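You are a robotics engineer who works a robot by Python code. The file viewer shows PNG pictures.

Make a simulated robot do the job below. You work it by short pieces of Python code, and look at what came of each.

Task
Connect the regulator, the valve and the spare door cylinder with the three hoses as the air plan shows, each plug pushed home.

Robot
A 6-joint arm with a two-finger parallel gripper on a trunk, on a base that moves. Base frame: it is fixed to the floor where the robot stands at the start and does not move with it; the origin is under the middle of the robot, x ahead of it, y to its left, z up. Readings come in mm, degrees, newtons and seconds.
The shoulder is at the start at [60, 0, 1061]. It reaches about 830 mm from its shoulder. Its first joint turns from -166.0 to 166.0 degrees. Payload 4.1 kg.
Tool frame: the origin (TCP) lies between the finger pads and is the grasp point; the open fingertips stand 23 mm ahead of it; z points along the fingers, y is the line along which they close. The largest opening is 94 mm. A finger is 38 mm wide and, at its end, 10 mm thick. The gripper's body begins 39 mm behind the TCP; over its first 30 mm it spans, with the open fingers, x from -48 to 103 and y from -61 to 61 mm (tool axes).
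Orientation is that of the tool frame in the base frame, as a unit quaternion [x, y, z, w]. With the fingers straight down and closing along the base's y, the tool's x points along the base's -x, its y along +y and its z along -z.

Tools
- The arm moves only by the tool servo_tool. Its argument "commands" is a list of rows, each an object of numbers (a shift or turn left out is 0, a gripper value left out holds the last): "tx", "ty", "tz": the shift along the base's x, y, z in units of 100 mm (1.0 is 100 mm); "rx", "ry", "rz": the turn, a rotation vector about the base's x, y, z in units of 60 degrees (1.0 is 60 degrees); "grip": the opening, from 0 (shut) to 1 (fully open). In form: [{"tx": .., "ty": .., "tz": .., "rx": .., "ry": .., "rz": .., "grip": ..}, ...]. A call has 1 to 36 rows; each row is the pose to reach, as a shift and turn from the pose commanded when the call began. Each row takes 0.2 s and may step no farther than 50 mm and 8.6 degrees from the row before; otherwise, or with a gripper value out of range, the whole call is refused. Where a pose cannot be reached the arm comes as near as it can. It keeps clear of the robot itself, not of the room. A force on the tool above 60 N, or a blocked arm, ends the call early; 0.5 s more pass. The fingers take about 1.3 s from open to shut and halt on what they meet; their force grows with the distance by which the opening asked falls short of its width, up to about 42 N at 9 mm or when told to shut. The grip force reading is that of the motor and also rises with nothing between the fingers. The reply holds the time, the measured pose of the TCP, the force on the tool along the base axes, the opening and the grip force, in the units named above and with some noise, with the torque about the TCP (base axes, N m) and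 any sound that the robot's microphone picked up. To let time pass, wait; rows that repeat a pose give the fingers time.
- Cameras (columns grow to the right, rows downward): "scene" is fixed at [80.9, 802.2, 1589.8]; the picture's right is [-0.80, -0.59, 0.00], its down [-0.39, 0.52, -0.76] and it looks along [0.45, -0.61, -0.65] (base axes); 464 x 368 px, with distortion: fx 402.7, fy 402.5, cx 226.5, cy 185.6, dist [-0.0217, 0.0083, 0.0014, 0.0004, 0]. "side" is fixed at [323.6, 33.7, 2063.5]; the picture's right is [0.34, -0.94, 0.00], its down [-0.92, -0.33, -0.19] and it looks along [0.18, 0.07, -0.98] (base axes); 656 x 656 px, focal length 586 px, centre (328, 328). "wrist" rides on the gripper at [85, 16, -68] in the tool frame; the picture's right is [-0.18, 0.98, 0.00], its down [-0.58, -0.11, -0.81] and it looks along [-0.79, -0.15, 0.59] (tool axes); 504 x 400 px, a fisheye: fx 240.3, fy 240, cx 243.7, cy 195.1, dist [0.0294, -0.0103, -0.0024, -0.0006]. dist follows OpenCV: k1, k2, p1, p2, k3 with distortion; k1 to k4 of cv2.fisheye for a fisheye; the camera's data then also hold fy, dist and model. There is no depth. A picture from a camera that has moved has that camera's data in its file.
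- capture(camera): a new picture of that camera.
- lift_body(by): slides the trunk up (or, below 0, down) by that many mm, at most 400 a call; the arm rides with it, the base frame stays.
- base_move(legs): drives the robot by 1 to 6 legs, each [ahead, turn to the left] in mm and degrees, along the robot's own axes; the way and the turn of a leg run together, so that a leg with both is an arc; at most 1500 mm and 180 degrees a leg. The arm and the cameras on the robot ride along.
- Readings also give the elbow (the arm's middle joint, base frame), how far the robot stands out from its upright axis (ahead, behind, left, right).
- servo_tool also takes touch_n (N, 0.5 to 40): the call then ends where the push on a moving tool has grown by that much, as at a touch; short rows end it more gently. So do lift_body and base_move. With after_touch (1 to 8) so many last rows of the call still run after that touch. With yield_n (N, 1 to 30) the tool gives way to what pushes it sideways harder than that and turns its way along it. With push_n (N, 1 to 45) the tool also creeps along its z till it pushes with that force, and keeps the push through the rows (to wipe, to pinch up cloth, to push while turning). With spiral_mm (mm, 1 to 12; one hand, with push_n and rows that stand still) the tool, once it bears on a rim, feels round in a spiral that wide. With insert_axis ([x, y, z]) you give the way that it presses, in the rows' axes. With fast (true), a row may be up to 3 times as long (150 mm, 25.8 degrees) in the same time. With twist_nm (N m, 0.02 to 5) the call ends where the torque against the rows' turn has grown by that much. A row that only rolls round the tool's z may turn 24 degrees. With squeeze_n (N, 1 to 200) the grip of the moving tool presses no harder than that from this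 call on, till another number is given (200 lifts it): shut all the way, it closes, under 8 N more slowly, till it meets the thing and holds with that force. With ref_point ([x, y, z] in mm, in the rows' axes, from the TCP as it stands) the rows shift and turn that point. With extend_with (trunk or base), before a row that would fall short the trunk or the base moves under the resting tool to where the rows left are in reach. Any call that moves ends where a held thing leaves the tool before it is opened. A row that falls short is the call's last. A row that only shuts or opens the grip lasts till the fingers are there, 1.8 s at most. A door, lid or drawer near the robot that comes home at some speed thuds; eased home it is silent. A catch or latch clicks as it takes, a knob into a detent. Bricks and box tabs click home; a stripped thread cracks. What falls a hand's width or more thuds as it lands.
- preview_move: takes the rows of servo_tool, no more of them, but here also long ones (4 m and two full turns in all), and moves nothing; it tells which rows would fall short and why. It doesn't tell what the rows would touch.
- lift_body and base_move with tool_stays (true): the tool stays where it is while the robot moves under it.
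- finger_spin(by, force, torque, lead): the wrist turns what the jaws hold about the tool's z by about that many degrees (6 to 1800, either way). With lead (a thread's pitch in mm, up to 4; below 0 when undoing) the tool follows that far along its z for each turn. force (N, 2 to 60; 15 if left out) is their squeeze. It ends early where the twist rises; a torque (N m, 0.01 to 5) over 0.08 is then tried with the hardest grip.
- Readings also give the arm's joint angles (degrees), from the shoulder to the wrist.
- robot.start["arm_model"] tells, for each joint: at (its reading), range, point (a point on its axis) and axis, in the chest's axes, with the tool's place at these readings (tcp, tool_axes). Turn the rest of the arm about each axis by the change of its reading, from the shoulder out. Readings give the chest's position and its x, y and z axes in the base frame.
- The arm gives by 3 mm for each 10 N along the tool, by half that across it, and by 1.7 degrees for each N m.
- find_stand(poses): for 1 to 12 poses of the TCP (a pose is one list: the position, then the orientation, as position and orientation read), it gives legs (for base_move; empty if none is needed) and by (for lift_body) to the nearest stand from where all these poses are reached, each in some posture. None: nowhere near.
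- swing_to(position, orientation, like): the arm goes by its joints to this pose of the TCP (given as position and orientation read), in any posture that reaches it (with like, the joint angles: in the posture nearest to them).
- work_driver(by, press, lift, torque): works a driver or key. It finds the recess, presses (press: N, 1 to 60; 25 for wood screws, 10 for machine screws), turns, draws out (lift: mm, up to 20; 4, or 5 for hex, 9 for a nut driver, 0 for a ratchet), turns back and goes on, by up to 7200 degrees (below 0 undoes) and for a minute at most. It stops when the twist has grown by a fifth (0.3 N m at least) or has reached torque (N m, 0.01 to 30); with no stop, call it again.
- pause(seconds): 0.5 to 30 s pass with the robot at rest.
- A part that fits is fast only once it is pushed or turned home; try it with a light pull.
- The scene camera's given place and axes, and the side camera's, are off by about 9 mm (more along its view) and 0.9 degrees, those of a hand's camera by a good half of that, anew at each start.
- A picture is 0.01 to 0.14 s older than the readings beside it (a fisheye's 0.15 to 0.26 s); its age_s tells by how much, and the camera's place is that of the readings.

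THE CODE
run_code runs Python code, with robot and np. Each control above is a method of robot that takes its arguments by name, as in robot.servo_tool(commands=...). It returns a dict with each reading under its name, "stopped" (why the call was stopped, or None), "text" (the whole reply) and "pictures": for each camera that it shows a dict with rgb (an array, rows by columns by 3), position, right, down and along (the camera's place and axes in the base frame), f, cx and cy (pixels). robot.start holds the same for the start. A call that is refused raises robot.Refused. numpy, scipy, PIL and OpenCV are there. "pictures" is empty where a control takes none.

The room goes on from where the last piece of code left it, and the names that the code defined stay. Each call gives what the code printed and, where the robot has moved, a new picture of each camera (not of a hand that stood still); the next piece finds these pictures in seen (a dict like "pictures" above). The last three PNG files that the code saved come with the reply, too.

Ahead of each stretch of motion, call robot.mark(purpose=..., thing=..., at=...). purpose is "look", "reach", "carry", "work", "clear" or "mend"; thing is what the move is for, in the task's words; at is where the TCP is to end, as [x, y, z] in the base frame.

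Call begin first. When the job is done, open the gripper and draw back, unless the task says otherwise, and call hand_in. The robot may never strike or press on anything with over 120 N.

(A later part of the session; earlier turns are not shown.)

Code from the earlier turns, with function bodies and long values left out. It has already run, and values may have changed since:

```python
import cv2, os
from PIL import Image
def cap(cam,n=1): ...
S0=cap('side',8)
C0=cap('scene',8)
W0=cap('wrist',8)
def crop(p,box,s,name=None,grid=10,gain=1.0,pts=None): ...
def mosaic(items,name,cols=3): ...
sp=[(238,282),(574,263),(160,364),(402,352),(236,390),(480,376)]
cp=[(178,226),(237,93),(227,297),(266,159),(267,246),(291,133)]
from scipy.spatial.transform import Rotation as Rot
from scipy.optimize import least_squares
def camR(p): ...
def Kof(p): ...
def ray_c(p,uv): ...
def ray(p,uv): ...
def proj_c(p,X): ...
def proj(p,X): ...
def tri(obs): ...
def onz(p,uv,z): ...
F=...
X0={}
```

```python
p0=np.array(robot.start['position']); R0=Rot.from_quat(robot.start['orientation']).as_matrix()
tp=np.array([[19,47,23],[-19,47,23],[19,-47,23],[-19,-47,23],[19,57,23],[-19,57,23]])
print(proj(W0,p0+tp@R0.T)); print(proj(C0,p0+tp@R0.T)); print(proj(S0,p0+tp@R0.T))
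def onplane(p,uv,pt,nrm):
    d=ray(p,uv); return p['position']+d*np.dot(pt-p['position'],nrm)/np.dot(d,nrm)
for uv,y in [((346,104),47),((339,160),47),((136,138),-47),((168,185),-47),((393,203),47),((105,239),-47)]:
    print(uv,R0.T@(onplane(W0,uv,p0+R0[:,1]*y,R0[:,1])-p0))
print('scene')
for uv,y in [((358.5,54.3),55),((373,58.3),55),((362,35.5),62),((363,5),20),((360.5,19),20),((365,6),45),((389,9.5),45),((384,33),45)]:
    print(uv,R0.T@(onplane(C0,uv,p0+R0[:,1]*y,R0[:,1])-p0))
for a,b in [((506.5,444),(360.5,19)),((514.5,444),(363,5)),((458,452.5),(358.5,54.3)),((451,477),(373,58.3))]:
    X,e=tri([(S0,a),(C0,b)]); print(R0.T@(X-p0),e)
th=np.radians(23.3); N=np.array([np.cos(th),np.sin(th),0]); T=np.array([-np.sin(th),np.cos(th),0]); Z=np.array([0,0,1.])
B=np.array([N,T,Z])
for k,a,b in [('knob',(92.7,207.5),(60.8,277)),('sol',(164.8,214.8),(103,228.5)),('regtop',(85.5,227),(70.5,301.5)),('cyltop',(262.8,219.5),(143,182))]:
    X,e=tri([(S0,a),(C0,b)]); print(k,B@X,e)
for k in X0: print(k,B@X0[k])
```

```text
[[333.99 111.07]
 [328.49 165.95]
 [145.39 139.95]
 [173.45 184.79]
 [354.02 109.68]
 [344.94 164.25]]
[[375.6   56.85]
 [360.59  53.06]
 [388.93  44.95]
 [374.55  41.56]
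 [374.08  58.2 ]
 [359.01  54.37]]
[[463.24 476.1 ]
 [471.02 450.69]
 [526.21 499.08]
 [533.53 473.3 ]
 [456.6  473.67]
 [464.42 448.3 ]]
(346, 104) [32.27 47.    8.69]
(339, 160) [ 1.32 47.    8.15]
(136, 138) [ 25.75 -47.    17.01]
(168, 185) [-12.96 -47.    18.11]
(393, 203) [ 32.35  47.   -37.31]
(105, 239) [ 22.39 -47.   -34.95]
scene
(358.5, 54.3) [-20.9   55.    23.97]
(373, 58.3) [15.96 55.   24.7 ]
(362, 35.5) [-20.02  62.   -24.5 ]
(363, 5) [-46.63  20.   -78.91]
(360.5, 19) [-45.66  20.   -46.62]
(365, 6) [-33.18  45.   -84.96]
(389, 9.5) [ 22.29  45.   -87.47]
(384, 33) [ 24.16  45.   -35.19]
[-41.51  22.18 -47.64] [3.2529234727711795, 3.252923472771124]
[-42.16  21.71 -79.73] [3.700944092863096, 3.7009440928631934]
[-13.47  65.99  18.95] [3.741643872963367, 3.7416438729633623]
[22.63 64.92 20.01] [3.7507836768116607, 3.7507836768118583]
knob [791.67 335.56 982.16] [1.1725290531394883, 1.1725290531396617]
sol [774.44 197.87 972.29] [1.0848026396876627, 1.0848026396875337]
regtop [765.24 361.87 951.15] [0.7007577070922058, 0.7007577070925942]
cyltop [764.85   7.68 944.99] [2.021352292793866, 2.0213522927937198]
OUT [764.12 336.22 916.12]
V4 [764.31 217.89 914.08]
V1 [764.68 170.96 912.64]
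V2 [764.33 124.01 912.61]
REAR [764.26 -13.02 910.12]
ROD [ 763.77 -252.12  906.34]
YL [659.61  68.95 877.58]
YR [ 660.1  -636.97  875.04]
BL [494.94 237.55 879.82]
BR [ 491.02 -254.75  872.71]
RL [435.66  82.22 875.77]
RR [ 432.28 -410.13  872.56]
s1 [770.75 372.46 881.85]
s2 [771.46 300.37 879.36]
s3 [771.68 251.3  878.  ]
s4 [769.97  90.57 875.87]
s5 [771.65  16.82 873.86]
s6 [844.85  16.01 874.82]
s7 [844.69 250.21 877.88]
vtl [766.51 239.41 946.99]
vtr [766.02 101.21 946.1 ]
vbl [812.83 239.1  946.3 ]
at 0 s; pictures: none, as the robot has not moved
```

```python
def toolR(yaw_deg,tilt_deg=0):
    # yaw: base-frame heading of the tool's -x (plug direction); tilt: fingers lean forward along that heading
    a=np.radians(yaw_deg); t=np.radians(tilt_deg)
    f=np.array([np.cos(a),np.sin(a),0]); y=np.array([-np.sin(a),np.cos(a),0])
    z=-Z*np.cos(t)+f*np.sin(t); x=np.cross(y,z)
    return np.array([x,y,z]).T
def bp(n,t,z): return N*n+T*t+Z*z
def pose(p,R): return [float(v) for v in p]+[float(v) for v in Rot.from_matrix(R).as_quat()]
poses=[pose(bp(738,336,932),toolR(23.3,8)),pose(bp(738,-252,930),toolR(23.3,8)),pose(bp(660,55,893),toolR(113.3,8)),
 pose(bp(660,-425,893),toolR(-66.7,8)),pose(bp(495,222,893),toolR(113.3,8)),pose(bp(435,67,893),toolR(113.3,8)),pose(bp(500,-60,893),toolR(-66.7,8))]
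print(robot.find_stand(poses=poses))
for q in poses:
    w=np.array(q[:3])-177*Rot.from_quat(q[3:]).as_matrix()[:,2]
    print(np.linalg.norm(w-bp(200,0,1061)))
for i in range(4):
    p=robot.capture(camera='wrist')['pictures']['wrist']; print(p['position'],p['along'])
for a,b in [((275,456),(349,294))]:
    print(tri([(S0,a),(C0,b)]))
for z in (200,300,400): print(z,onz(S0,(330,474),z),onz(C0,(322,330),z))
print(B@onz(S0,(180,421),20))
crop(S0,(120,380,440,656),4,'a.png',grid=20)
crop(C0,(0,280,464,368),3,'b.png',grid=20)
```

```text
{'stopped': None, 'text': 'legs: [[0.0, 18.4], [237.2, 0.0], [0.0, -18.4]]\nby: -200.0', 'legs': [[0.0, 18.4], [237.2, 0.0], [0.0, -18.4]], 'by': -200.0, 'pictures': {}}
615.2906816690798
573.5935086419057
461.05864826517336
609.8739085879632
355.009072782023
238.8992880006772
302.16508857147863
[ 281.  -194.8 1287.5] [ 0.79 -0.15 -0.59]
[ 281.  -194.8 1287.5] [ 0.79 -0.15 -0.59]
[ 281.  -194.8 1287.5] [ 0.79 -0.15 -0.59]
[ 281.  -194.8 1287.5] [ 0.79 -0.15 -0.59]
(array([221.45, 131.36, 695.72]), [36.43832693575418, 36.43832693575421])
200 [239.94  -2.97 200.  ] [261.21 -44.66 200.  ]
300 [244.43  -1.   300.  ] [248.24  16.28 300.  ]
400 [248.92   0.97 400.  ] [235.27  77.21 400.  ]
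[419.14 407.64  20.  ]
at 0 s; pictures: scene, wrist, side, a.png, b.png
```

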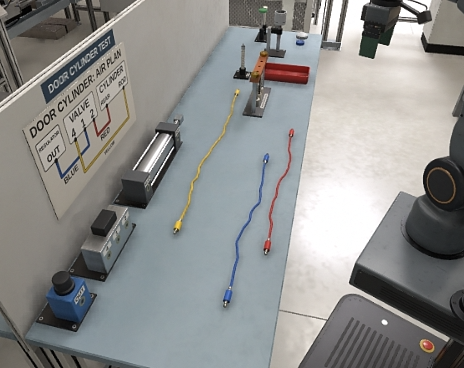

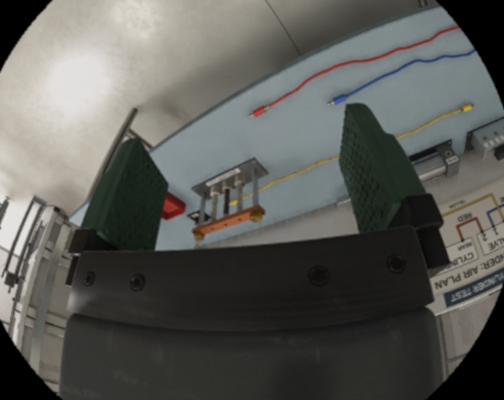

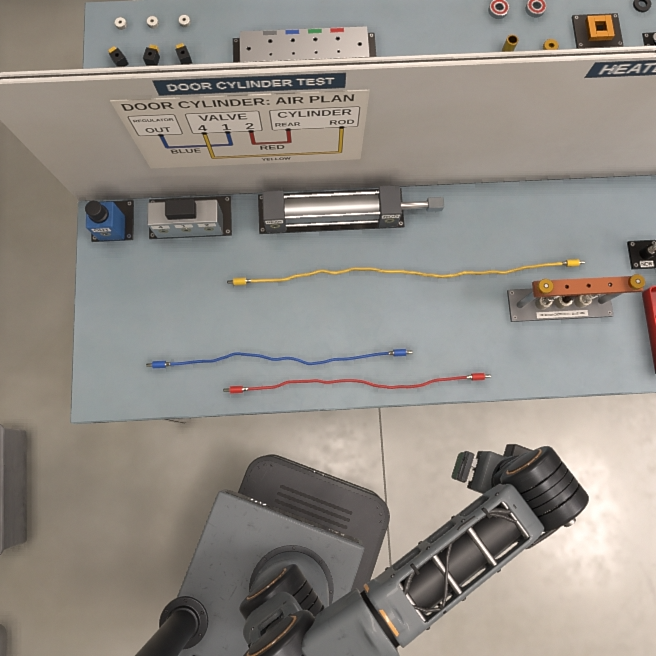

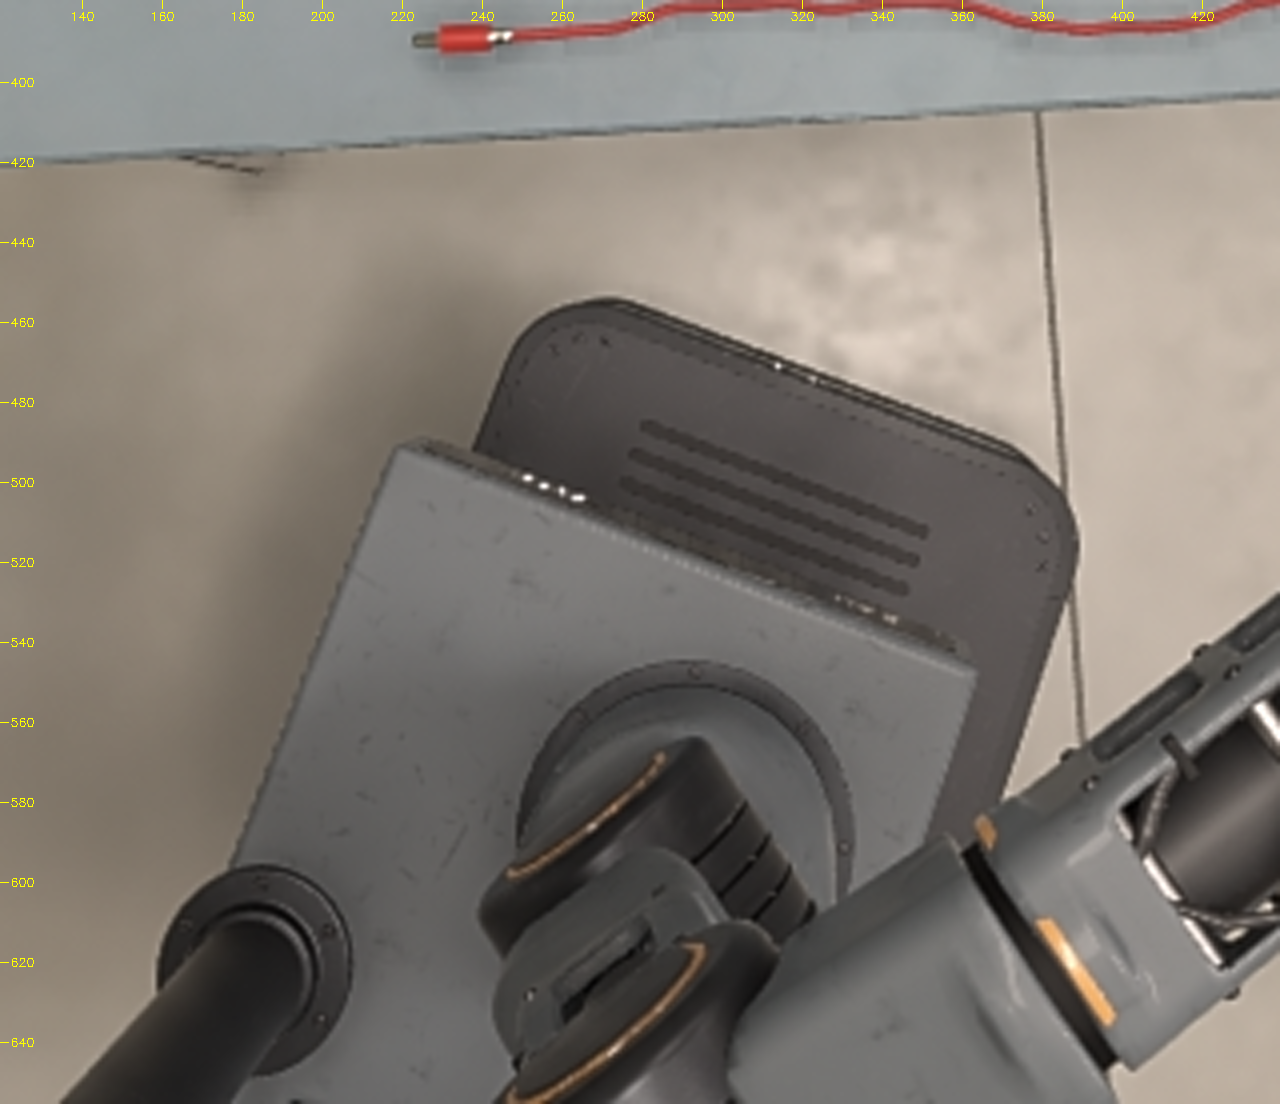

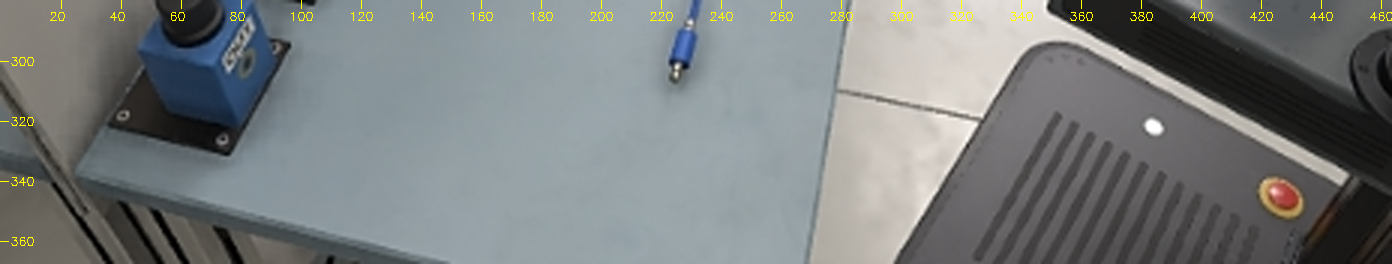

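```python
robot.mark(purpose='reach',thing='yellow hose, left plug',at=[float(v) for v in bp(130+366,-211,1219)])
r=robot.base_move(legs=[[0,23.3],[130,0]])
print(r['text']); last=r
print(B@np.array(r['position']))
```

```text
time: 2.7
position: [536.5, 3.5, 1218.8]
orientation: [-0.204, 0.979, 0.001, -0.001]
contact_force: [0.2, -0.3, 0.4]
moment: [0.0, 0.02, 0.02]
width: 93.9
grip_force: 0.1
joint angles: [34.6, -0.4, 0.0, 92.6, 0.0, 87.8, -34.6]
elbow: [202.9, 67.1, 1374.0]
trunk travel left (down, up): [-491.0, 99.0]
robot x, y, heading: [116.2, 48.2, 23.7]
stands out: [419.0, 262.0, 276.0, 272.0]
chest position: [116.5, 50.9, 1060.0]
chest axes: [[0.9161, 0.401, -0.0005], [-0.401, 0.9161, 0.0], [0.0004, 0.0002, 1.0]]
[ 494.13 -209.   1218.8 ]
at 3 s; pictures: scene, wrist, side
```

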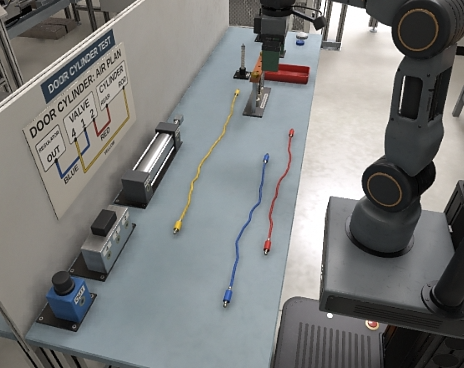

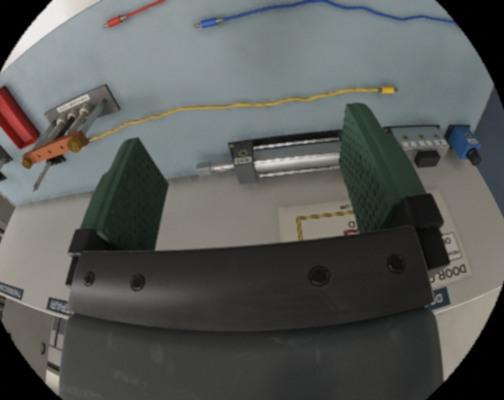

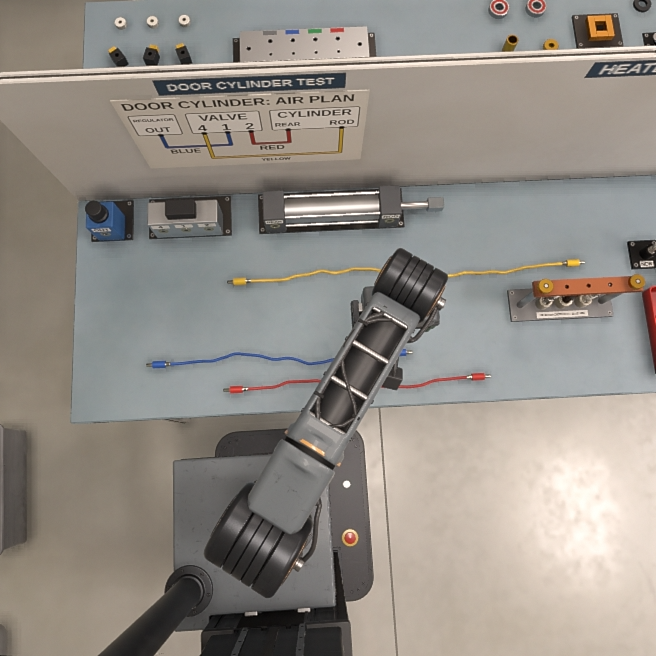

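```python
from scipy.interpolate import CubicSpline, PchipInterpolator
V={}  # wrist views
def snap(name,n=4):
    q=cap('wrist',n); q['last']={k:v for k,v in last.items() if k!='pictures'}; V[name]=q; return q
W0['last']={k:v for k,v in robot.start.items() if k!='pictures'}; V['w0']=W0
snap('w1')
def toolpose(r): return np.array(r['position'],float),Rot.from_quat(r['orientation']).as_matrix()
for k in V:
    p,R=toolpose(V[k]['last']); print(R.T@(V[k]['position']-p)); print(np.round(R.T@camR(V[k]),4).tolist())
p,R=toolpose(W0['last']); HEt=R.T@(W0['position']-p); HER=R.T@camR(W0)
def simcam(p,R):
    q=dict(W0); q['position']=p+R@HEt; M=R@HER; q['right'],q['down'],q['along']=M[:,0],M[:,1],M[:,2]; return q
for (n,t,z,yaw) in [(570,-110,1060,25),(600,-50,1010,45),(630,0,980,65),(660,52,935,90)]:
    q=simcam(bp(n,t,z),toolR(23.3+yaw,6))
    print((n,t,z,yaw),{k:np.round(proj(q,X0[k])[0]).tolist() for k in ['OUT','V4','V1','V2','REAR','ROD','YL']})
crop(V['w1'],(180,70,504,200),5,'a.png',pts=proj(V['w1'],np.array(list(X0.values()))))
```

```text
[ 84.8  16.8 -68.4]
[[-0.1836, -0.5809, -0.793], [0.983, -0.1096, -0.1473], [-0.0013, -0.8066, 0.5911]]
[ 84.87  17.67 -68.23]
[[-0.1813, -0.5799, -0.7943], [0.9834, -0.1061, -0.147], [0.001, -0.8078, 0.5895]]
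(570, -110, 1060, 25) {'OUT': [415.0, 202.0], 'V4': [380.0, 196.0], 'V1': [362.0, 193.0], 'V2': [343.0, 190.0], 'REAR': [270.0, 178.0], 'ROD': [114.0, 157.0], 'YL': [345.0, 127.0]}
(600, -50, 1010, 45) {'OUT': [350.0, 238.0], 'V4': [315.0, 227.0], 'V1': [296.0, 221.0], 'V2': [275.0, 214.0], 'REAR': [191.0, 187.0], 'ROD': [11.0, 125.0], 'YL': [295.0, 144.0]}
(630, 0, 980, 65) {'OUT': [287.0, 256.0], 'V4': [253.0, 239.0], 'V1': [235.0, 229.0], 'V2': [212.0, 218.0], 'REAR': [115.0, 165.0], 'ROD': [-63.0, 44.0], 'YL': [257.0, 137.0]}
(660, 52, 935, 90) {'OUT': [212.0, 275.0], 'V4': [182.0, 254.0], 'V1': [164.0, 240.0], 'V2': [140.0, 222.0], 'REAR': [20.0, 106.0], 'ROD': [46.0, -12.0], 'YL': [246.0, 126.0]}
at 3 s; pictures: a.png
```

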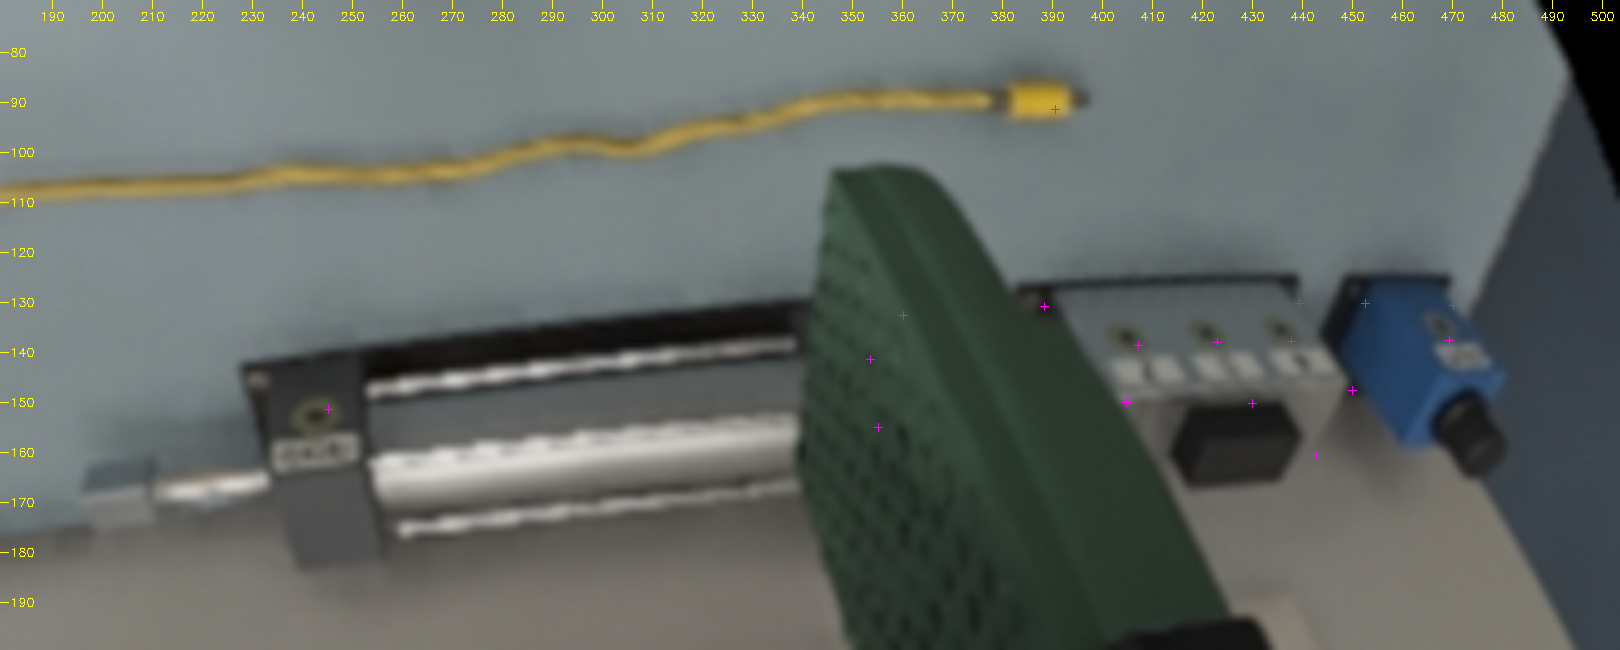

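```python
cmd={'p':toolpose(last)[0],'R':toolpose(last)[1],'g':1.0}
def mkrows(wps,vmax=220.,wmax=38.,nmin=3,hold=0,ease=True):
    # wps: list of (p,R,g); smooth path from the commanded pose through them
    Ps=[cmd['p']]+[np.array(w[0],float) for w in wps]
    Rs=[cmd['R']]+[w[1] for w in wps]
    Gs=[cmd['g']]
    for w in wps: Gs.append(Gs[-1] if w[2] is None else w[2])
    rv=[np.zeros(3)]
    for R in Rs[1:]:
        v=Rot.from_matrix(R@cmd['R'].T).as_rotvec(); a=np.linalg.norm(v)
        if a>1e-6:
            v2=v*(a-2*np.pi)/a
            if np.linalg.norm(v2-rv[-1])<np.linalg.norm(v-rv[-1]): v=v2
        rv.append(v)
    d=[max(np.linalg.norm(Ps[i+1]-Ps[i])/vmax,np.degrees(np.linalg.norm(rv[i+1]-rv[i]))/wmax,0.02) for i in range(len(wps))]
    s=np.r_[0,np.cumsum(np.array(d)**0.75)]
    Y=np.c_[np.array(Ps)-cmd['p'],np.degrees(rv),Gs]
    f=PchipInterpolator(s,Y)
    ss=np.linspace(0,s[-1],600); YY=f(ss)
    dd=np.hypot(np.linalg.norm(np.diff(YY[:,:3],axis=0),axis=1)/vmax,np.linalg.norm(np.diff(YY[:,3:6],axis=0),axis=1)/wmax)+1e-7
    L=np.r_[0,np.cumsum(dd)]
    n=max(nmin,int(np.ceil(L[-1]/0.2))+(2 if ease else 0))
    w=np.ones(n)
    if ease:
        for i,x in enumerate([0.33,0.7]):
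            if i<n/2: w[i]=min(w[i],x); w[-1-i]=min(w[-1-i],x)
    u=np.cumsum(w)/w.sum()*L[-1]
    Q=f(np.interp(u,L,ss)); Q[-1]=Y[-1]
    rows=[dict(tx=q[0]/100,ty=q[1]/100,tz=q[2]/100,rx=q[3]/60,ry=q[4]/60,rz=q[5]/60,grip=float(np.clip(q[6],0,1))) for q in Q]
    rows=[{k:float(v) for k,v in r.items()} for r in rows]
    return rows+[rows[-1]]*hold,(Ps[-1],Rs[-1],Gs[-1])
def show(r):
    p,R=toolpose(r); f=-R[:,0]
    print('t',r['time'],'bench',B@p,'yaw %.2f tilt %.2f roll %.2f'%(np.degrees(np.arctan2(-R[0,1],R[1,1]))-23.3,np.degrees(np.arcsin(f[2])),np.degrees(np.arcsin(R[2,1]))),
      'F',B@np.array(r['contact_force']),'M',B@np.array(r['moment']),'w',r['width'],'gf',r['grip_force'],'stop',r['stopped'])
    std=('time','position','orientation','contact_force','moment','width','grip_force','elbow','trunk travel','robot x','stands out','chest')
    print('   ',[l for l in r['text'].split('\n') if not l.startswith(std)])
def go(wps,vmax=220.,wmax=38.,nmin=3,hold=0,ease=True,**kw):
    global last
    rows,(p,R,g)=mkrows(wps,vmax,wmax,nmin,hold,ease)
    r=robot.servo_tool(commands=rows,**kw); last=r
    if r['stopped'] or 'push_n' in kw or 'yield_n' in kw:
        cmd['p']=toolpose(r)[0]; cmd['R']=toolpose(r)[1] if np.degrees(Rot.from_matrix(R@cmd['R'].T).magnitude())>0.5 else R; cmd['g']=g
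    else: cmd.update(p=p,R=R,g=g)
    show(r); return r
def prev(wps,**kw):
    rows,_=mkrows(wps,**kw); print(len(rows),robot.preview_move(commands=rows)['text'])
def W(n,t,z,yaw,tilt,g=None): return (bp(n,t,z),toolR(23.3+yaw,tilt),g)
def mark(purpose,thing,p): robot.mark(purpose=purpose,thing=thing,at=[float(round(v,1)) for v in p])
TILT=6
prev([W(600,-50,1010,45,TILT),W(660,52,935,90,TILT),W(660,52,895,90,TILT)])
prev([W(738,336,932,0,8)])
mark('reach','yellow hose, left plug',bp(660,54,895))
go([W(600,-50,1010,45,TILT)])
snap('w2')
crop(V['w2'],(130,100,370,260),6,'a.png',pts=proj(V['w2'],np.array(list(X0.values()))))
```

```text
19 every row is in reach
18 every row is in reach
t 5.3 bench [ 600.3  -49.7 1009.9] yaw 45.16 tilt 5.88 roll -0.12 F [0.47 1.1  0.7 ] M [-0.02  0.03  0.02] w 93.9 gf 0.1 stop None
    ['joint angles: [9.3, 14.4, 0.0, 111.5, 5.9, 50.8, -57.7]', "joints allow a turn about the tool's z of: [230.0, -110.0]"]
at 5 s; pictures: scene, wrist, side, a.png
```

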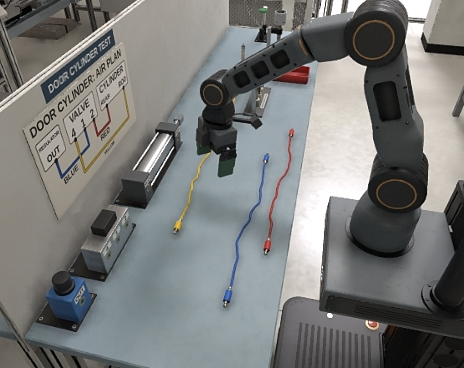

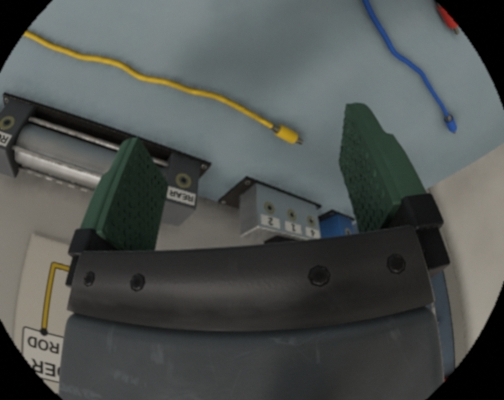

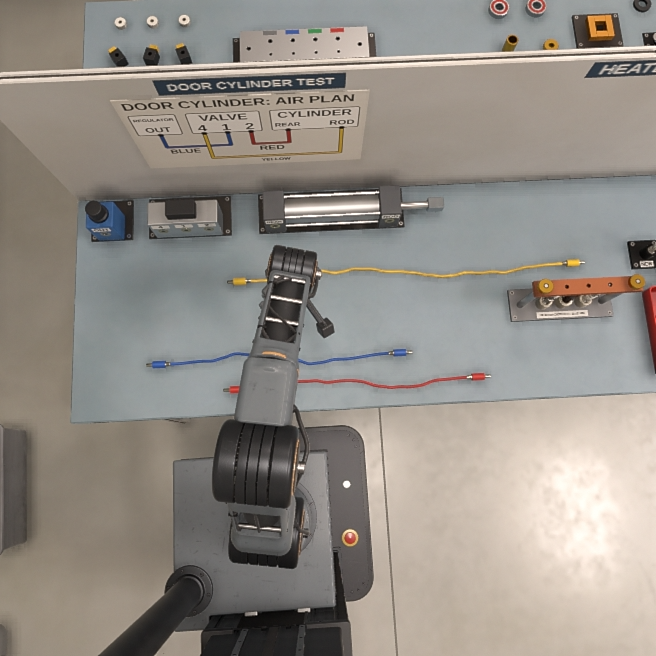

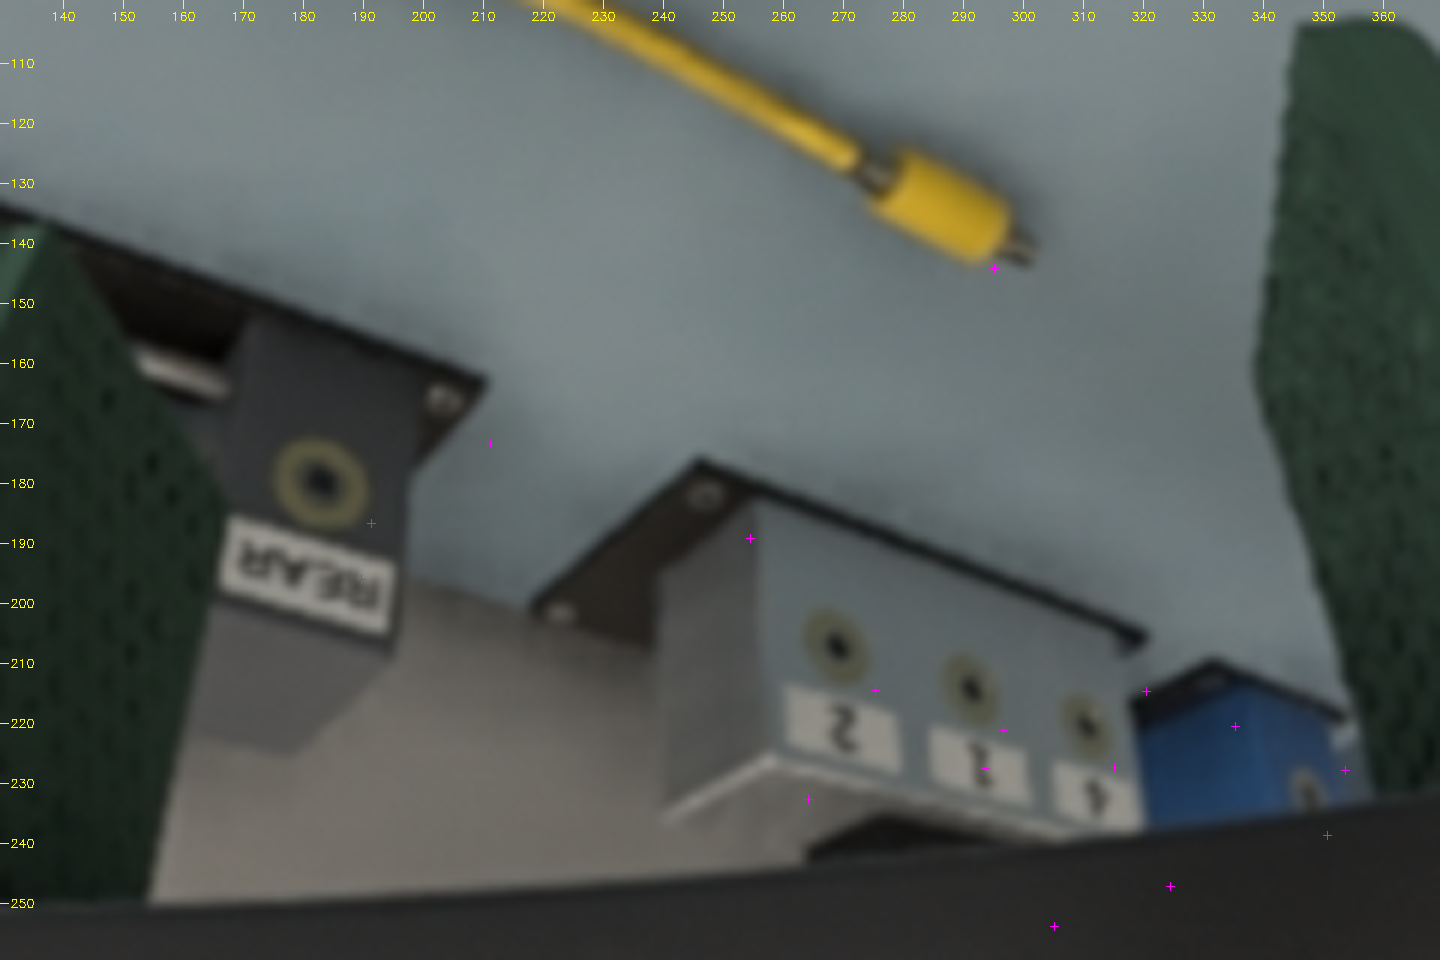

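```python
OBS={'side':{k:v[0] for k,v in F.items()},'scene':{k:v[1] for k,v in F.items()}}
OBS['side'].update({'s8':(400.3,222.6),'s9':(226.5,198.3)})
OBS['w0']={'RR':(258.8,111.0),'BR':(339.2,98.8),'YL':(466.6,107.4),'REAR':(448.2,153.1),'V2':(484.6,137.4),'V1':(495.0,132.6),'s5':(449.4,141.8),'s4':(468.6,133.8)}
OBS['w1']={'YL':(387.6,89.7),'ROD':(242.8,152.5),'V2':(404.8,136.7),'V1':(420.8,135.8),'V4':(435.7,135.3),'OUT':(467.4,134.6),'s8':(231.1,145.4),'s4':(386.0,129.2),'s2':(450.6,127.2),'BR':(208.5,23),'RR':(115,21)}
OBS['w2']={'YL':(286.7,134.0),'REAR':(182.8,180.0),'V2':(268.9,207.3),'V1':(291.1,214.4),'V4':(310.4,220.5),'OUT':(347.3,232.0),'s5':(203.2,165.7),'s4':(246.8,181.6),'s9':(222.8,201.5),'vtr':(257.7,226.0),'ROD':(6.5,123),'BL':(451.5,125),'s2':(331.3,212.7)}
def tiles(view,name,half=10,s=12,gain=1.5,keys=None,cols=5):
    p=V[view] if view in V else {'side':S0,'scene':C0}[view]
    it=[]
    for k,(x,y) in OBS[view].items():
        if keys and k not in keys: continue
        c=crop(p,(x-half,y-half,x+half+1,y+half+1),s,grid=5,gain=gain,pts=[(x,y)])
        cv2.putText(c,k,(c.shape[1]-60,c.shape[0]-8),0,0.6,(0,255,255),1); it.append(c)
    mosaic(it,name,cols)
tiles('w0','a.png');tiles('w1','b.png');tiles('w2','c.png',half=13)
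```

```text
at 5 s; pictures: a.png, b.png, c.png
```

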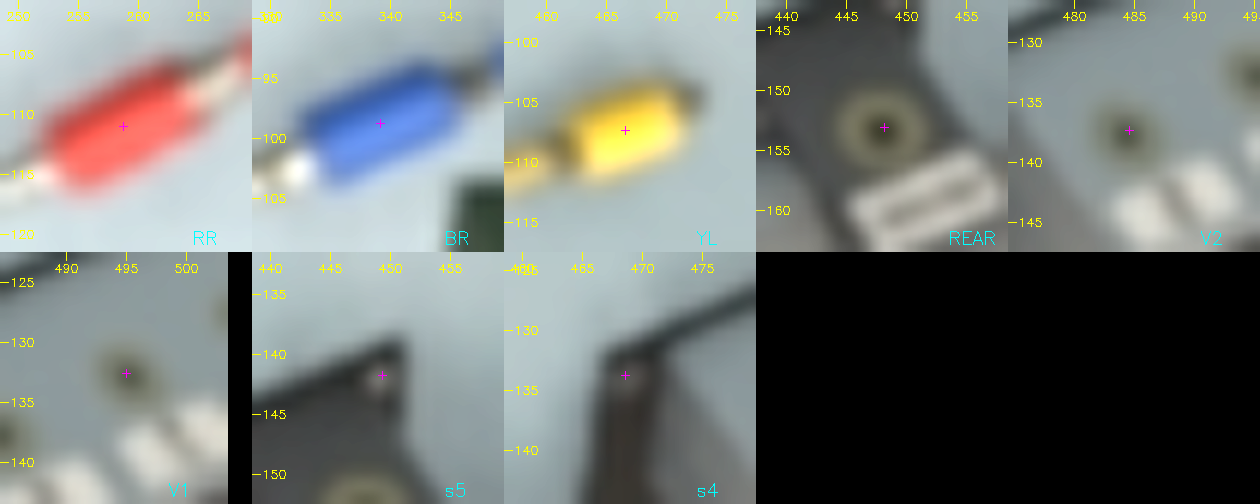

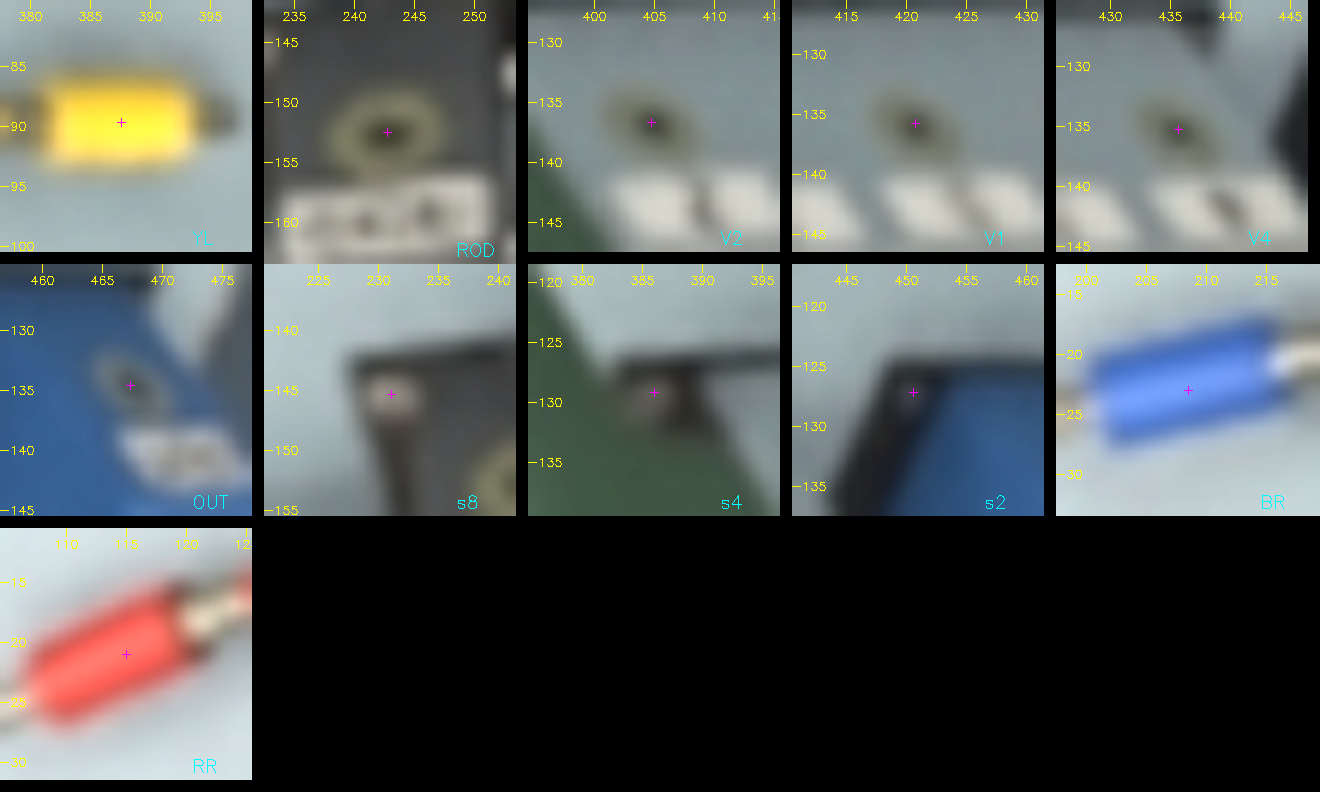

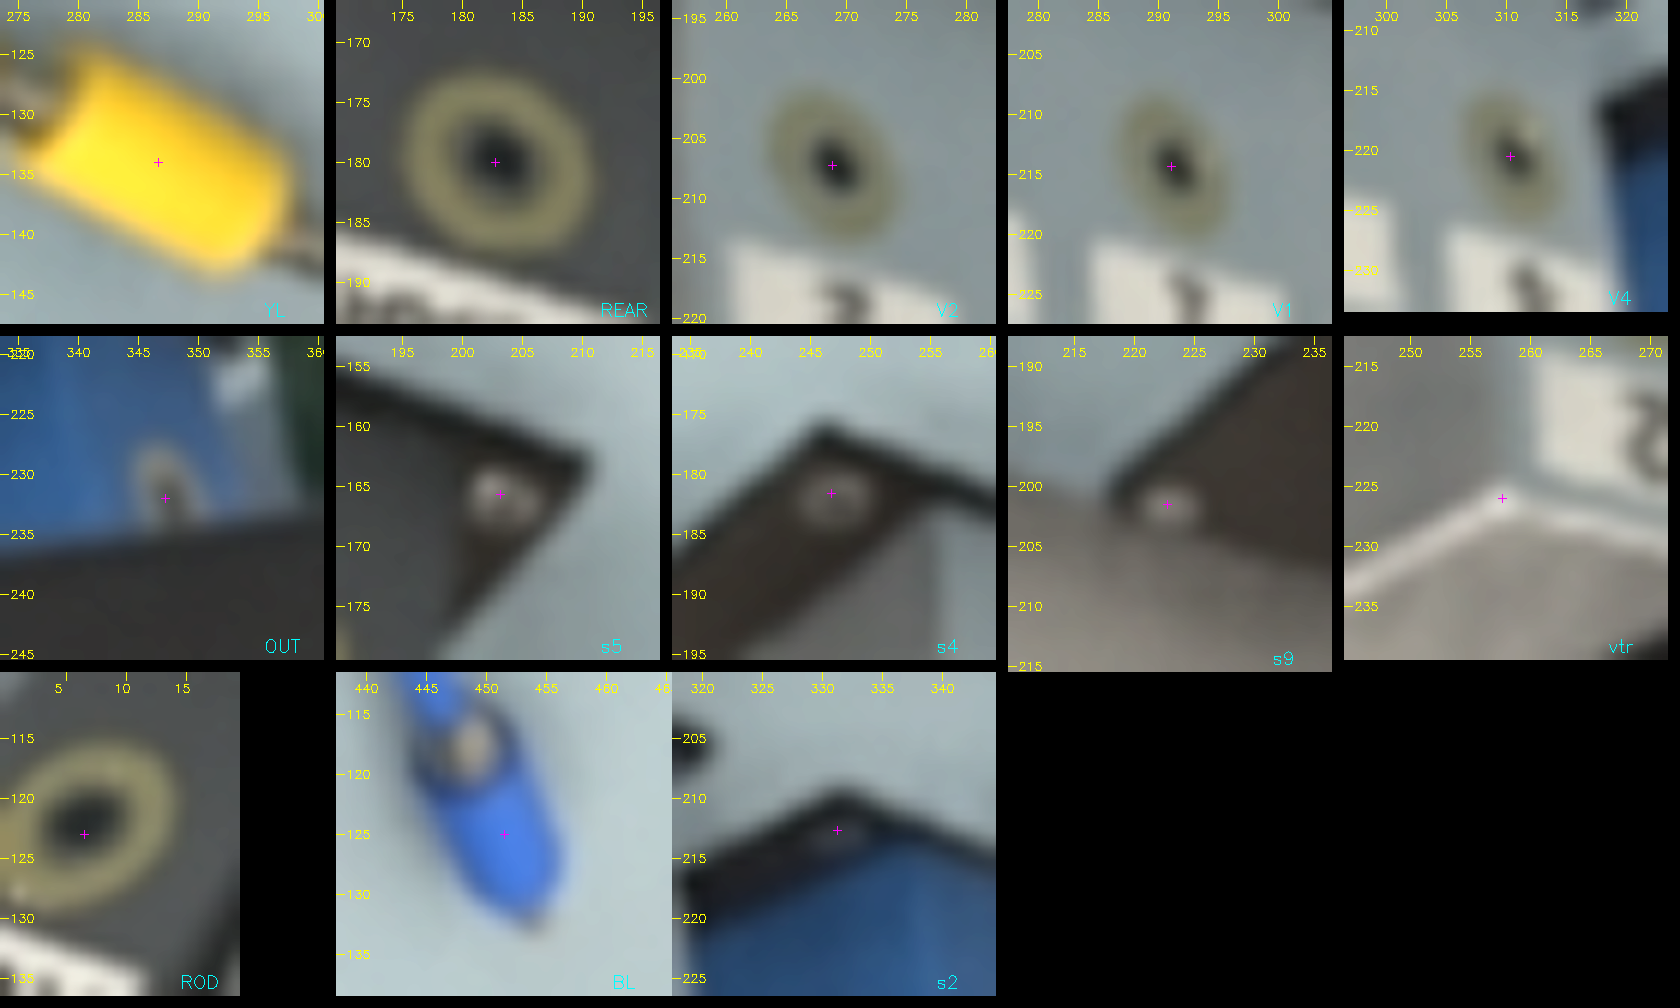

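```python
OBS['w1']['RR']=(113.9,21.3); OBS['w1']['BR']=(208.6,22.4); OBS['w1']['YL']=(387.1,89.6); OBS['w1']['s4']=(385.7,129.5)
OBS['w2'].update({'ROD':(6.3,122.3),'BL':(450.0,122.9),'YL':(285.7,133.2),'s5':(203.5,166.0),'V2':(269.0,207.3),'V1':(291.3,214.4),'V4':(310.6,220.5),'s4':(247.0,181.7)})
OBS['w0'].update({'YL':(466.3,107.4),'REAR':(448.1,153.3),'s5':(449.2,142.0)})
FING=[]  # (width, side, xsign, uv): inner tip corners of the fingers in the hand camera
FING+=[(93.9,1,1,(345.7,103.6)),(93.9,1,-1,(338.3,161)),(93.9,-1,1,(136.6,137.3)),(93.9,-1,-1,(167.8,184.8))]
PORTS=['OUT','V4','V1','V2','REAR','ROD']
hs=[(R.T@(V[k]['position']-p),R.T@camR(V[k])) for k in V for p,R in [toolpose(V[k]['last'])]]
def corr(p,d):
    q=dict(p); R=camR(p); q['position']=p['position']+R@d[:3]; M=R@Rot.from_rotvec(np.radians(d[3:6])).as_matrix()
    q['right'],q['down'],q['along']=M[:,0],M[:,1],M[:,2]; return q
XX=dict(X0); XX['s8']=bp(771,-280,872); XX['s9']=bp(845,90,872)
SOL={}; EXTRA=[]
def BA(usef=True,verbose=True):
    global HEt,HER
    hs=[(R.T@(V[k]['position']-p),R.T@camR(V[k])) for k in V for p,R in [toolpose(V[k]['last'])]]
    HEt=np.mean([h[0] for h in hs],0); HER=Rot.from_matrix([h[1] for h in hs]).mean().as_matrix()
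    views=[v for v in OBS if v in V]; keys=[k for k in XX if sum(k in OBS[v] for v in OBS)>=2]
    nv=len(views); o=22+6*nv
    x0=np.r_[np.zeros(o),np.concatenate([XX[k] for k in keys])]
    tc=simcam(np.zeros(3),np.eye(3))
    def res(x,det=False):
        X={k:x[o+3*i:o+3*i+3] for i,k in enumerate(keys)}; out=[];D={}
        out+=[x[0:3]/[3,3,5],x[3:6]/0.5,x[6:9]/[6,6,10],x[9:12]/0.7,x[12:15]/[6,6,10],x[15:18]/0.7,x[18:21]/[1.5,0.7,0.7],[x[21]/0.004]]
        cams={'side':corr(S0,x[6:12]),'scene':corr(C0,x[12:18])}
        def fs(c): c['f']=c['f']*(1+x[21]); c['fy']=c['fy']*(1+x[21]); return c
        for i,v in enumerate(views):
            d=x[22+6*i:28+6*i]; cams[v]=fs(corr(corr(V[v],d),x[:6])); out+=[d[:3]/(2 if v=='w0' else 0.3),d[3:]/(0.2 if v=='w0' else 0.08)]
        for v,c in cams.items():
            ks=[k for k in OBS[v] if k in X]
            if not ks: continue
            e=proj(c,np.array([X[k] for k in ks]))-np.array([OBS[v][k] for k in ks]); D[v]=dict(zip(ks,np.round(e,1).tolist()))
            out.append((e/np.array([0.25 if k in PORTS else 0.45 for k in ks])[:,None]).ravel())
        c=fs(corr(tc,x[:6]))
        e=proj(c,[[xs*(19+x[19]),sd*(w/2+x[18]),23+x[20]] for w,sd,xs,uv in FING])-np.array([f[3] for f in FING]); D['fing']=np.round(e,1).tolist()
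        if usef: out.append(e.ravel()/0.8)
        for grp,sg in ((PORTS,0.5),(['YL','YR','BL','BR','RL','RR'],0.5),([k for k in keys if k[0]=='s'],0.5)):
            z=np.array([X[k][2] for k in grp]); out.append((z-z.mean())/sg)
        a=X['OUT'];b=X['ROD']; nn=np.cross(a-b,Z); nn/=np.linalg.norm(nn)
        out.append([np.dot(X[k]-a,nn)/0.4 for k in PORTS[1:-1]])
        for k,ax,val,sg in EXTRA: out.append([(B[ax]@X[k]-val)/sg])
        return (D,X) if det else np.concatenate(out)
    s=least_squares(res,x0,loss='soft_l1',f_scale=2)
    D,X=res(s.x,True); XX.update(X); x=s.x
    SOL.update(he=x[:6],side=x[6:12],scene=x[12:18],fs=x[21],fing=x[18:21])
    sd=np.sqrt(np.diag(np.linalg.inv(s.jac.T@s.jac)))
    print('cost',s.cost,'he',x[:6],'+-',sd[:6],'side',x[6:12],'scene',x[12:18],'fing',x[18:21],'fs %.4f'%x[21]); print('cam in tool',corr(tc,x[:6])['position'])
    for i,k in enumerate(keys):
        if k in PORTS or k[0] in 'YBR' or k=='s4': print(k,B@X[k],sd[o+3*i:o+3*i+3])
    if verbose:
        for v in D: print(v,D[v])
def cw(p):
    c=corr(p,SOL['he']); c['f']=c['f']*(1+SOL['fs']); c['fy']=c['fy']*(1+SOL['fs']); return c
def cs(p): return corr(p,SOL['side'])
def cc(p): return corr(p,SOL['scene'])
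BA(False); BA(True)
```

```text
cost 19.147294417188704 he [-0.28 -0.37  7.16 -0.01 -0.76  0.3 ] +- [1.65 2.6  2.81 0.15 0.28 0.18] side [-2.45 -2.35 -1.53  0.31  0.69 -0.25] scene [  1.74  -2.03 -12.09  -0.21  -0.13  -0.04] fing [ 0. -0.  0.] fs 0.0002
cam in tool [ 79.23  15.69 -63.95]
OUT [777.59 331.24 896.46] [2.8  3.26 3.51]
V4 [776.91 210.69 896.82] [2.46 3.   3.52]
V1 [776.79 162.86 896.6 ] [2.36 2.92 3.52]
V2 [776.45 115.23 896.79] [2.28 2.87 3.52]
REAR [775.95 -24.04 896.89] [2.19 2.84 3.52]
ROD [ 774.86 -266.18  896.61] [2.55 3.11 3.54]
YL [669.36  58.59 860.61] [1.92 2.42 3.54]
YR [ 671.38 -660.95  860.57] [4.04 4.09 3.56]
BL [500.58 229.6  860.5 ] [1.88 2.21 3.5 ]
BR [ 497.14 -269.53  860.46] [2.17 2.11 3.55]
RL [439.84  71.86 860.45] [1.6  1.84 3.55]
RR [ 437.43 -427.95  860.42] [2.79 2.45 3.56]
s4 [783.69  80.64 858.17] [2.34 2.97 3.66]
side {'OUT': [-0.0, 0.0], 'V4': [-0.1, 0.0], 'V1': [-0.1, 0.0], 'V2': [-0.0, -0.0], 'REAR': [-0.0, -0.2], 'ROD': [-0.1, 0.0], 'YL': [0.0, 0.0], 'YR': [0.1, -0.0], 'BL': [-0.0, -0.0], 'BR': [-0.1, 0.0], 'RL': [-0.1, -0.1], 'RR': [0.1, -0.0], 's1': [0.1, -0.1], 's2': [0.1, 0.3], 's3': [-0.0, -0.1], 's4': [0.3, 0.3], 's5': [0.2, 0.2], 's6': [0.2, 0.0], 's7': [-0.0, -0.2], 'vtl': [-0.0, -0.2], 'vtr': [-0.1, -0.1], 'vbl': [0.1, 0.4], 's8': [0.0, 0.0], 's9': [0.2, 0.0]}
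scene {'OUT': [-0.1, -0.3], 'V4': [-0.0, 0.0], 'V1': [0.1, -0.0], 'V2': [0.0, 0.2], 'REAR': [0.1, -0.0], 'ROD': [-0.0, -0.4], 'YL': [0.0, 0.3], 'YR': [0.0, 0.3], 'BL': [0.1, 0.0], 'BR': [-0.1, -0.0], 'RL': [0.2, -0.1], 'RR': [0.1, 0.0], 's1': [0.1, 0.1], 's2': [-0.1, 0.0], 's3': [0.1, 0.1], 's4': [-0.9, 0.0], 's5': [-0.0, 0.0], 's6': [-0.1, 0.3], 's7': [0.2, 0.1], 'vtl': [0.2, 0.1], 'vtr': [0.2, 0.1], 'vbl': [-0.4, -0.1]}
w0 {'RR': [0.2, 0.1], 'BR': [0.1, 0.1], 'YL': [-0.1, -0.3], 'REAR': [-0.1, -0.1], 'V2': [-0.3, 0.2], 'V1': [0.2, 0.1], 's5': [0.3, -0.2], 's4': [0.2, -0.1]}
w1 {'YL': [-0.4, -0.4], 'ROD': [0.1, -0.0], 'V2': [0.0, 0.1], 'V1': [0.0, 0.2], 'V4': [-0.0, 0.1], 'OUT': [0.1, -0.1], 's8': [0.0, 0.0], 's4': [-0.2, -0.2], 's2': [-0.2, 0.0], 'BR': [-0.2, -0.1], 'RR': [-0.2, -0.2]}
w2 {'YL': [-0.1, 0.5], 'REAR': [0.1, -0.0], 'V2': [-0.0, 0.0], 'V1': [-0.1, -0.1], 'V4': [-0.1, -0.1], 'OUT': [0.2, -0.1], 's5': [-0.1, 0.2], 's4': [0.1, 0.0], 's9': [0.1, 0.2], 'vtr': [-0.1, 0.0], 'ROD': [-0.0, -0.1], 'BL': [-0.0, 0.0], 's2': [0.1, 0.4]}
fing [[-3.1, 2.0], [-2.1, 3.3], [6.4, 0.4], [5.6, 0.1]]
cost 22.1447448672945 he [ 0.68  0.32  8.61  0.06 -0.67  0.28] +- [0.49 0.75 2.06 0.14 0.2  0.12] side [-2.64 -2.94 -1.34  0.29  0.63 -0.34] scene [  1.78  -1.49 -13.35  -0.23  -0.18  -0.13] fing [ 1.99 -0.32  0.02] fs -0.0007
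cam in tool [ 77.5   16.35 -63.65]
OUT [777.45 333.16 896.28] [1.5  2.79 2.06]
V4 [776.94 212.55 896.62] [1.31 2.41 2.06]
V1 [776.9 164.7 896.4] [1.27 2.28 2.06]
V2 [776.63 117.05 896.59] [1.25 2.15 2.06]
REAR [776.31 -22.22 896.68] [1.34 1.86 2.06]
ROD [ 775.56 -264.41  896.39] [1.86 1.72 2.08]
YL [669.54  60.21 860.58] [1.1  1.81 2.13]
YR [ 672.64 -659.08  860.55] [3.13 2.41 2.16]
BL [500.5  231.04 860.51] [1.3  1.98 2.07]
BR [ 497.93 -268.23  860.44] [1.61 1.12 2.16]
RL [439.98  73.11 860.44] [1.26 1.59 2.16]
RR [ 438.48 -426.64  860.41] [2.06 1.39 2.16]
s4 [783.9   82.49 857.94] [1.41 2.22 2.26]
side {'OUT': [-0.0, 0.0], 'V4': [-0.1, 0.0], 'V1': [-0.1, 0.0], 'V2': [-0.0, -0.0], 'REAR': [-0.0, -0.2], 'ROD': [-0.0, 0.0], 'YL': [0.0, 0.0], 'YR': [0.1, -0.0], 'BL': [-0.0, -0.0], 'BR': [-0.1, -0.0], 'RL': [-0.1, -0.1], 'RR': [0.1, -0.1], 's1': [0.1, -0.1], 's2': [0.1, 0.3], 's3': [-0.0, -0.1], 's4': [0.3, 0.3], 's5': [0.2, 0.2], 's6': [0.2, 0.0], 's7': [-0.0, -0.2], 'vtl': [-0.0, -0.2], 'vtr': [-0.1, -0.1], 'vbl': [0.1, 0.4], 's8': [0.0, 0.1], 's9': [0.2, 0.0]}
scene {'OUT': [-0.1, -0.3], 'V4': [-0.0, 0.0], 'V1': [0.1, -0.0], 'V2': [0.0, 0.2], 'REAR': [0.1, -0.0], 'ROD': [0.0, -0.4], 'YL': [0.0, 0.3], 'YR': [0.0, 0.3], 'BL': [0.1, 0.0], 'BR': [-0.1, -0.0], 'RL': [0.2, -0.1], 'RR': [0.0, 0.0], 's1': [0.1, 0.1], 's2': [-0.1, 0.0], 's3': [0.1, 0.1], 's4': [-0.9, 0.0], 's5': [-0.0, 0.0], 's6': [-0.1, 0.3], 's7': [0.2, 0.1], 'vtl': [0.2, 0.1], 'vtr': [0.3, 0.1], 'vbl': [-0.4, -0.1]}
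w0 {'RR': [0.2, 0.1], 'BR': [0.1, 0.1], 'YL': [-0.1, -0.3], 'REAR': [-0.1, -0.1], 'V2': [-0.3, 0.1], 'V1': [0.1, 0.0], 's5': [0.3, -0.2], 's4': [0.2, -0.1]}
w1 {'YL': [-0.4, -0.4], 'ROD': [0.1, 0.0], 'V2': [0.1, 0.1], 'V1': [0.0, 0.1], 'V4': [-0.0, 0.1], 'OUT': [0.1, -0.1], 's8': [0.0, 0.1], 's4': [-0.2, -0.2], 's2': [-0.3, 0.0], 'BR': [-0.2, -0.2], 'RR': [-0.2, -0.2]}
w2 {'YL': [-0.1, 0.5], 'REAR': [0.0, -0.0], 'V2': [-0.0, 0.0], 'V1': [-0.1, -0.1], 'V4': [-0.1, -0.1], 'OUT': [0.2, -0.1], 's5': [-0.1, 0.2], 's4': [0.0, 0.0], 's9': [0.1, 0.2], 'vtr': [-0.1, 0.0], 'ROD': [-0.0, -0.1], 'BL': [-0.1, -0.0], 's2': [0.1, 0.4]}
fing [[-0.2, -0.2], [0.3, 1.2], [0.2, 0.1], [-0.1, -0.8]]
at 5 s; pictures: none, as the robot has not moved
```

```python
go([W(660,33,945,84,TILT,0.5),W(669.5,46.6,908,89.8,TILT,40/94)])
snap('w3')
def ptsof(view,keys=None):
    c=cw(V[view]); return {k:proj(c,XX[k])[0] for k in (keys or XX)}
pp=ptsof('w3'); print({k:np.round(v,1).tolist() for k,v in pp.items()})
crop(V['w3'],(0,0,400,260),4,'a.png',gain=1.4,grid=20,pts=list(pp.values()))
crop(V['w3'],(170,70,310,200),9,'b.png',gain=1.6,grid=5,pts=list(pp.values()))
```

```text
t 7.8 bench [669.87  48.38 907.  ] yaw 89.98 tilt 6.01 roll -0.16 F [-1.06  0.57  0.1 ] M [ 0.03 -0.01  0.01] w 41.2 gf 0.0 stop None
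    ['joint angles: [-3.0, 36.5, 0.0, 97.2, 8.3, 46.0, -92.5]', "joints allow a turn about the tool's z of: [260.0, -80.0]"]
{'OUT': [211.8, 282.4], 'V4': [179.6, 264.5], 'V1': [159.2, 252.1], 'V2': [131.7, 234.6], 'REAR': [-11.7, 116.1], 'ROD': [79.9, 38.5], 'YL': [247.4, 128.1], 'YR': [314.4, 395.1], 'BL': [406.4, 217.4], 'BR': [322.4, 34.0], 'RL': [512.8, 128.1], 'RR': [234.8, 215.1], 's1': [214.7, 265.0], 's2': [200.3, 253.4], 's3': [187.2, 242.8], 's4': [111.0, 173.5], 's5': [48.2, 106.8], 's6': [-0.1, 137.1], 's7': [140.6, 244.6], 'vtl': [184.1, 296.1], 'vtr': [104.8, 269.9], 'vbl': [150.5, 294.2], 's8': [63.9, -10.8], 's9': [55.7, 185.7]}
at 8 s; pictures: scene, wrist, side, a.png, b.png
```

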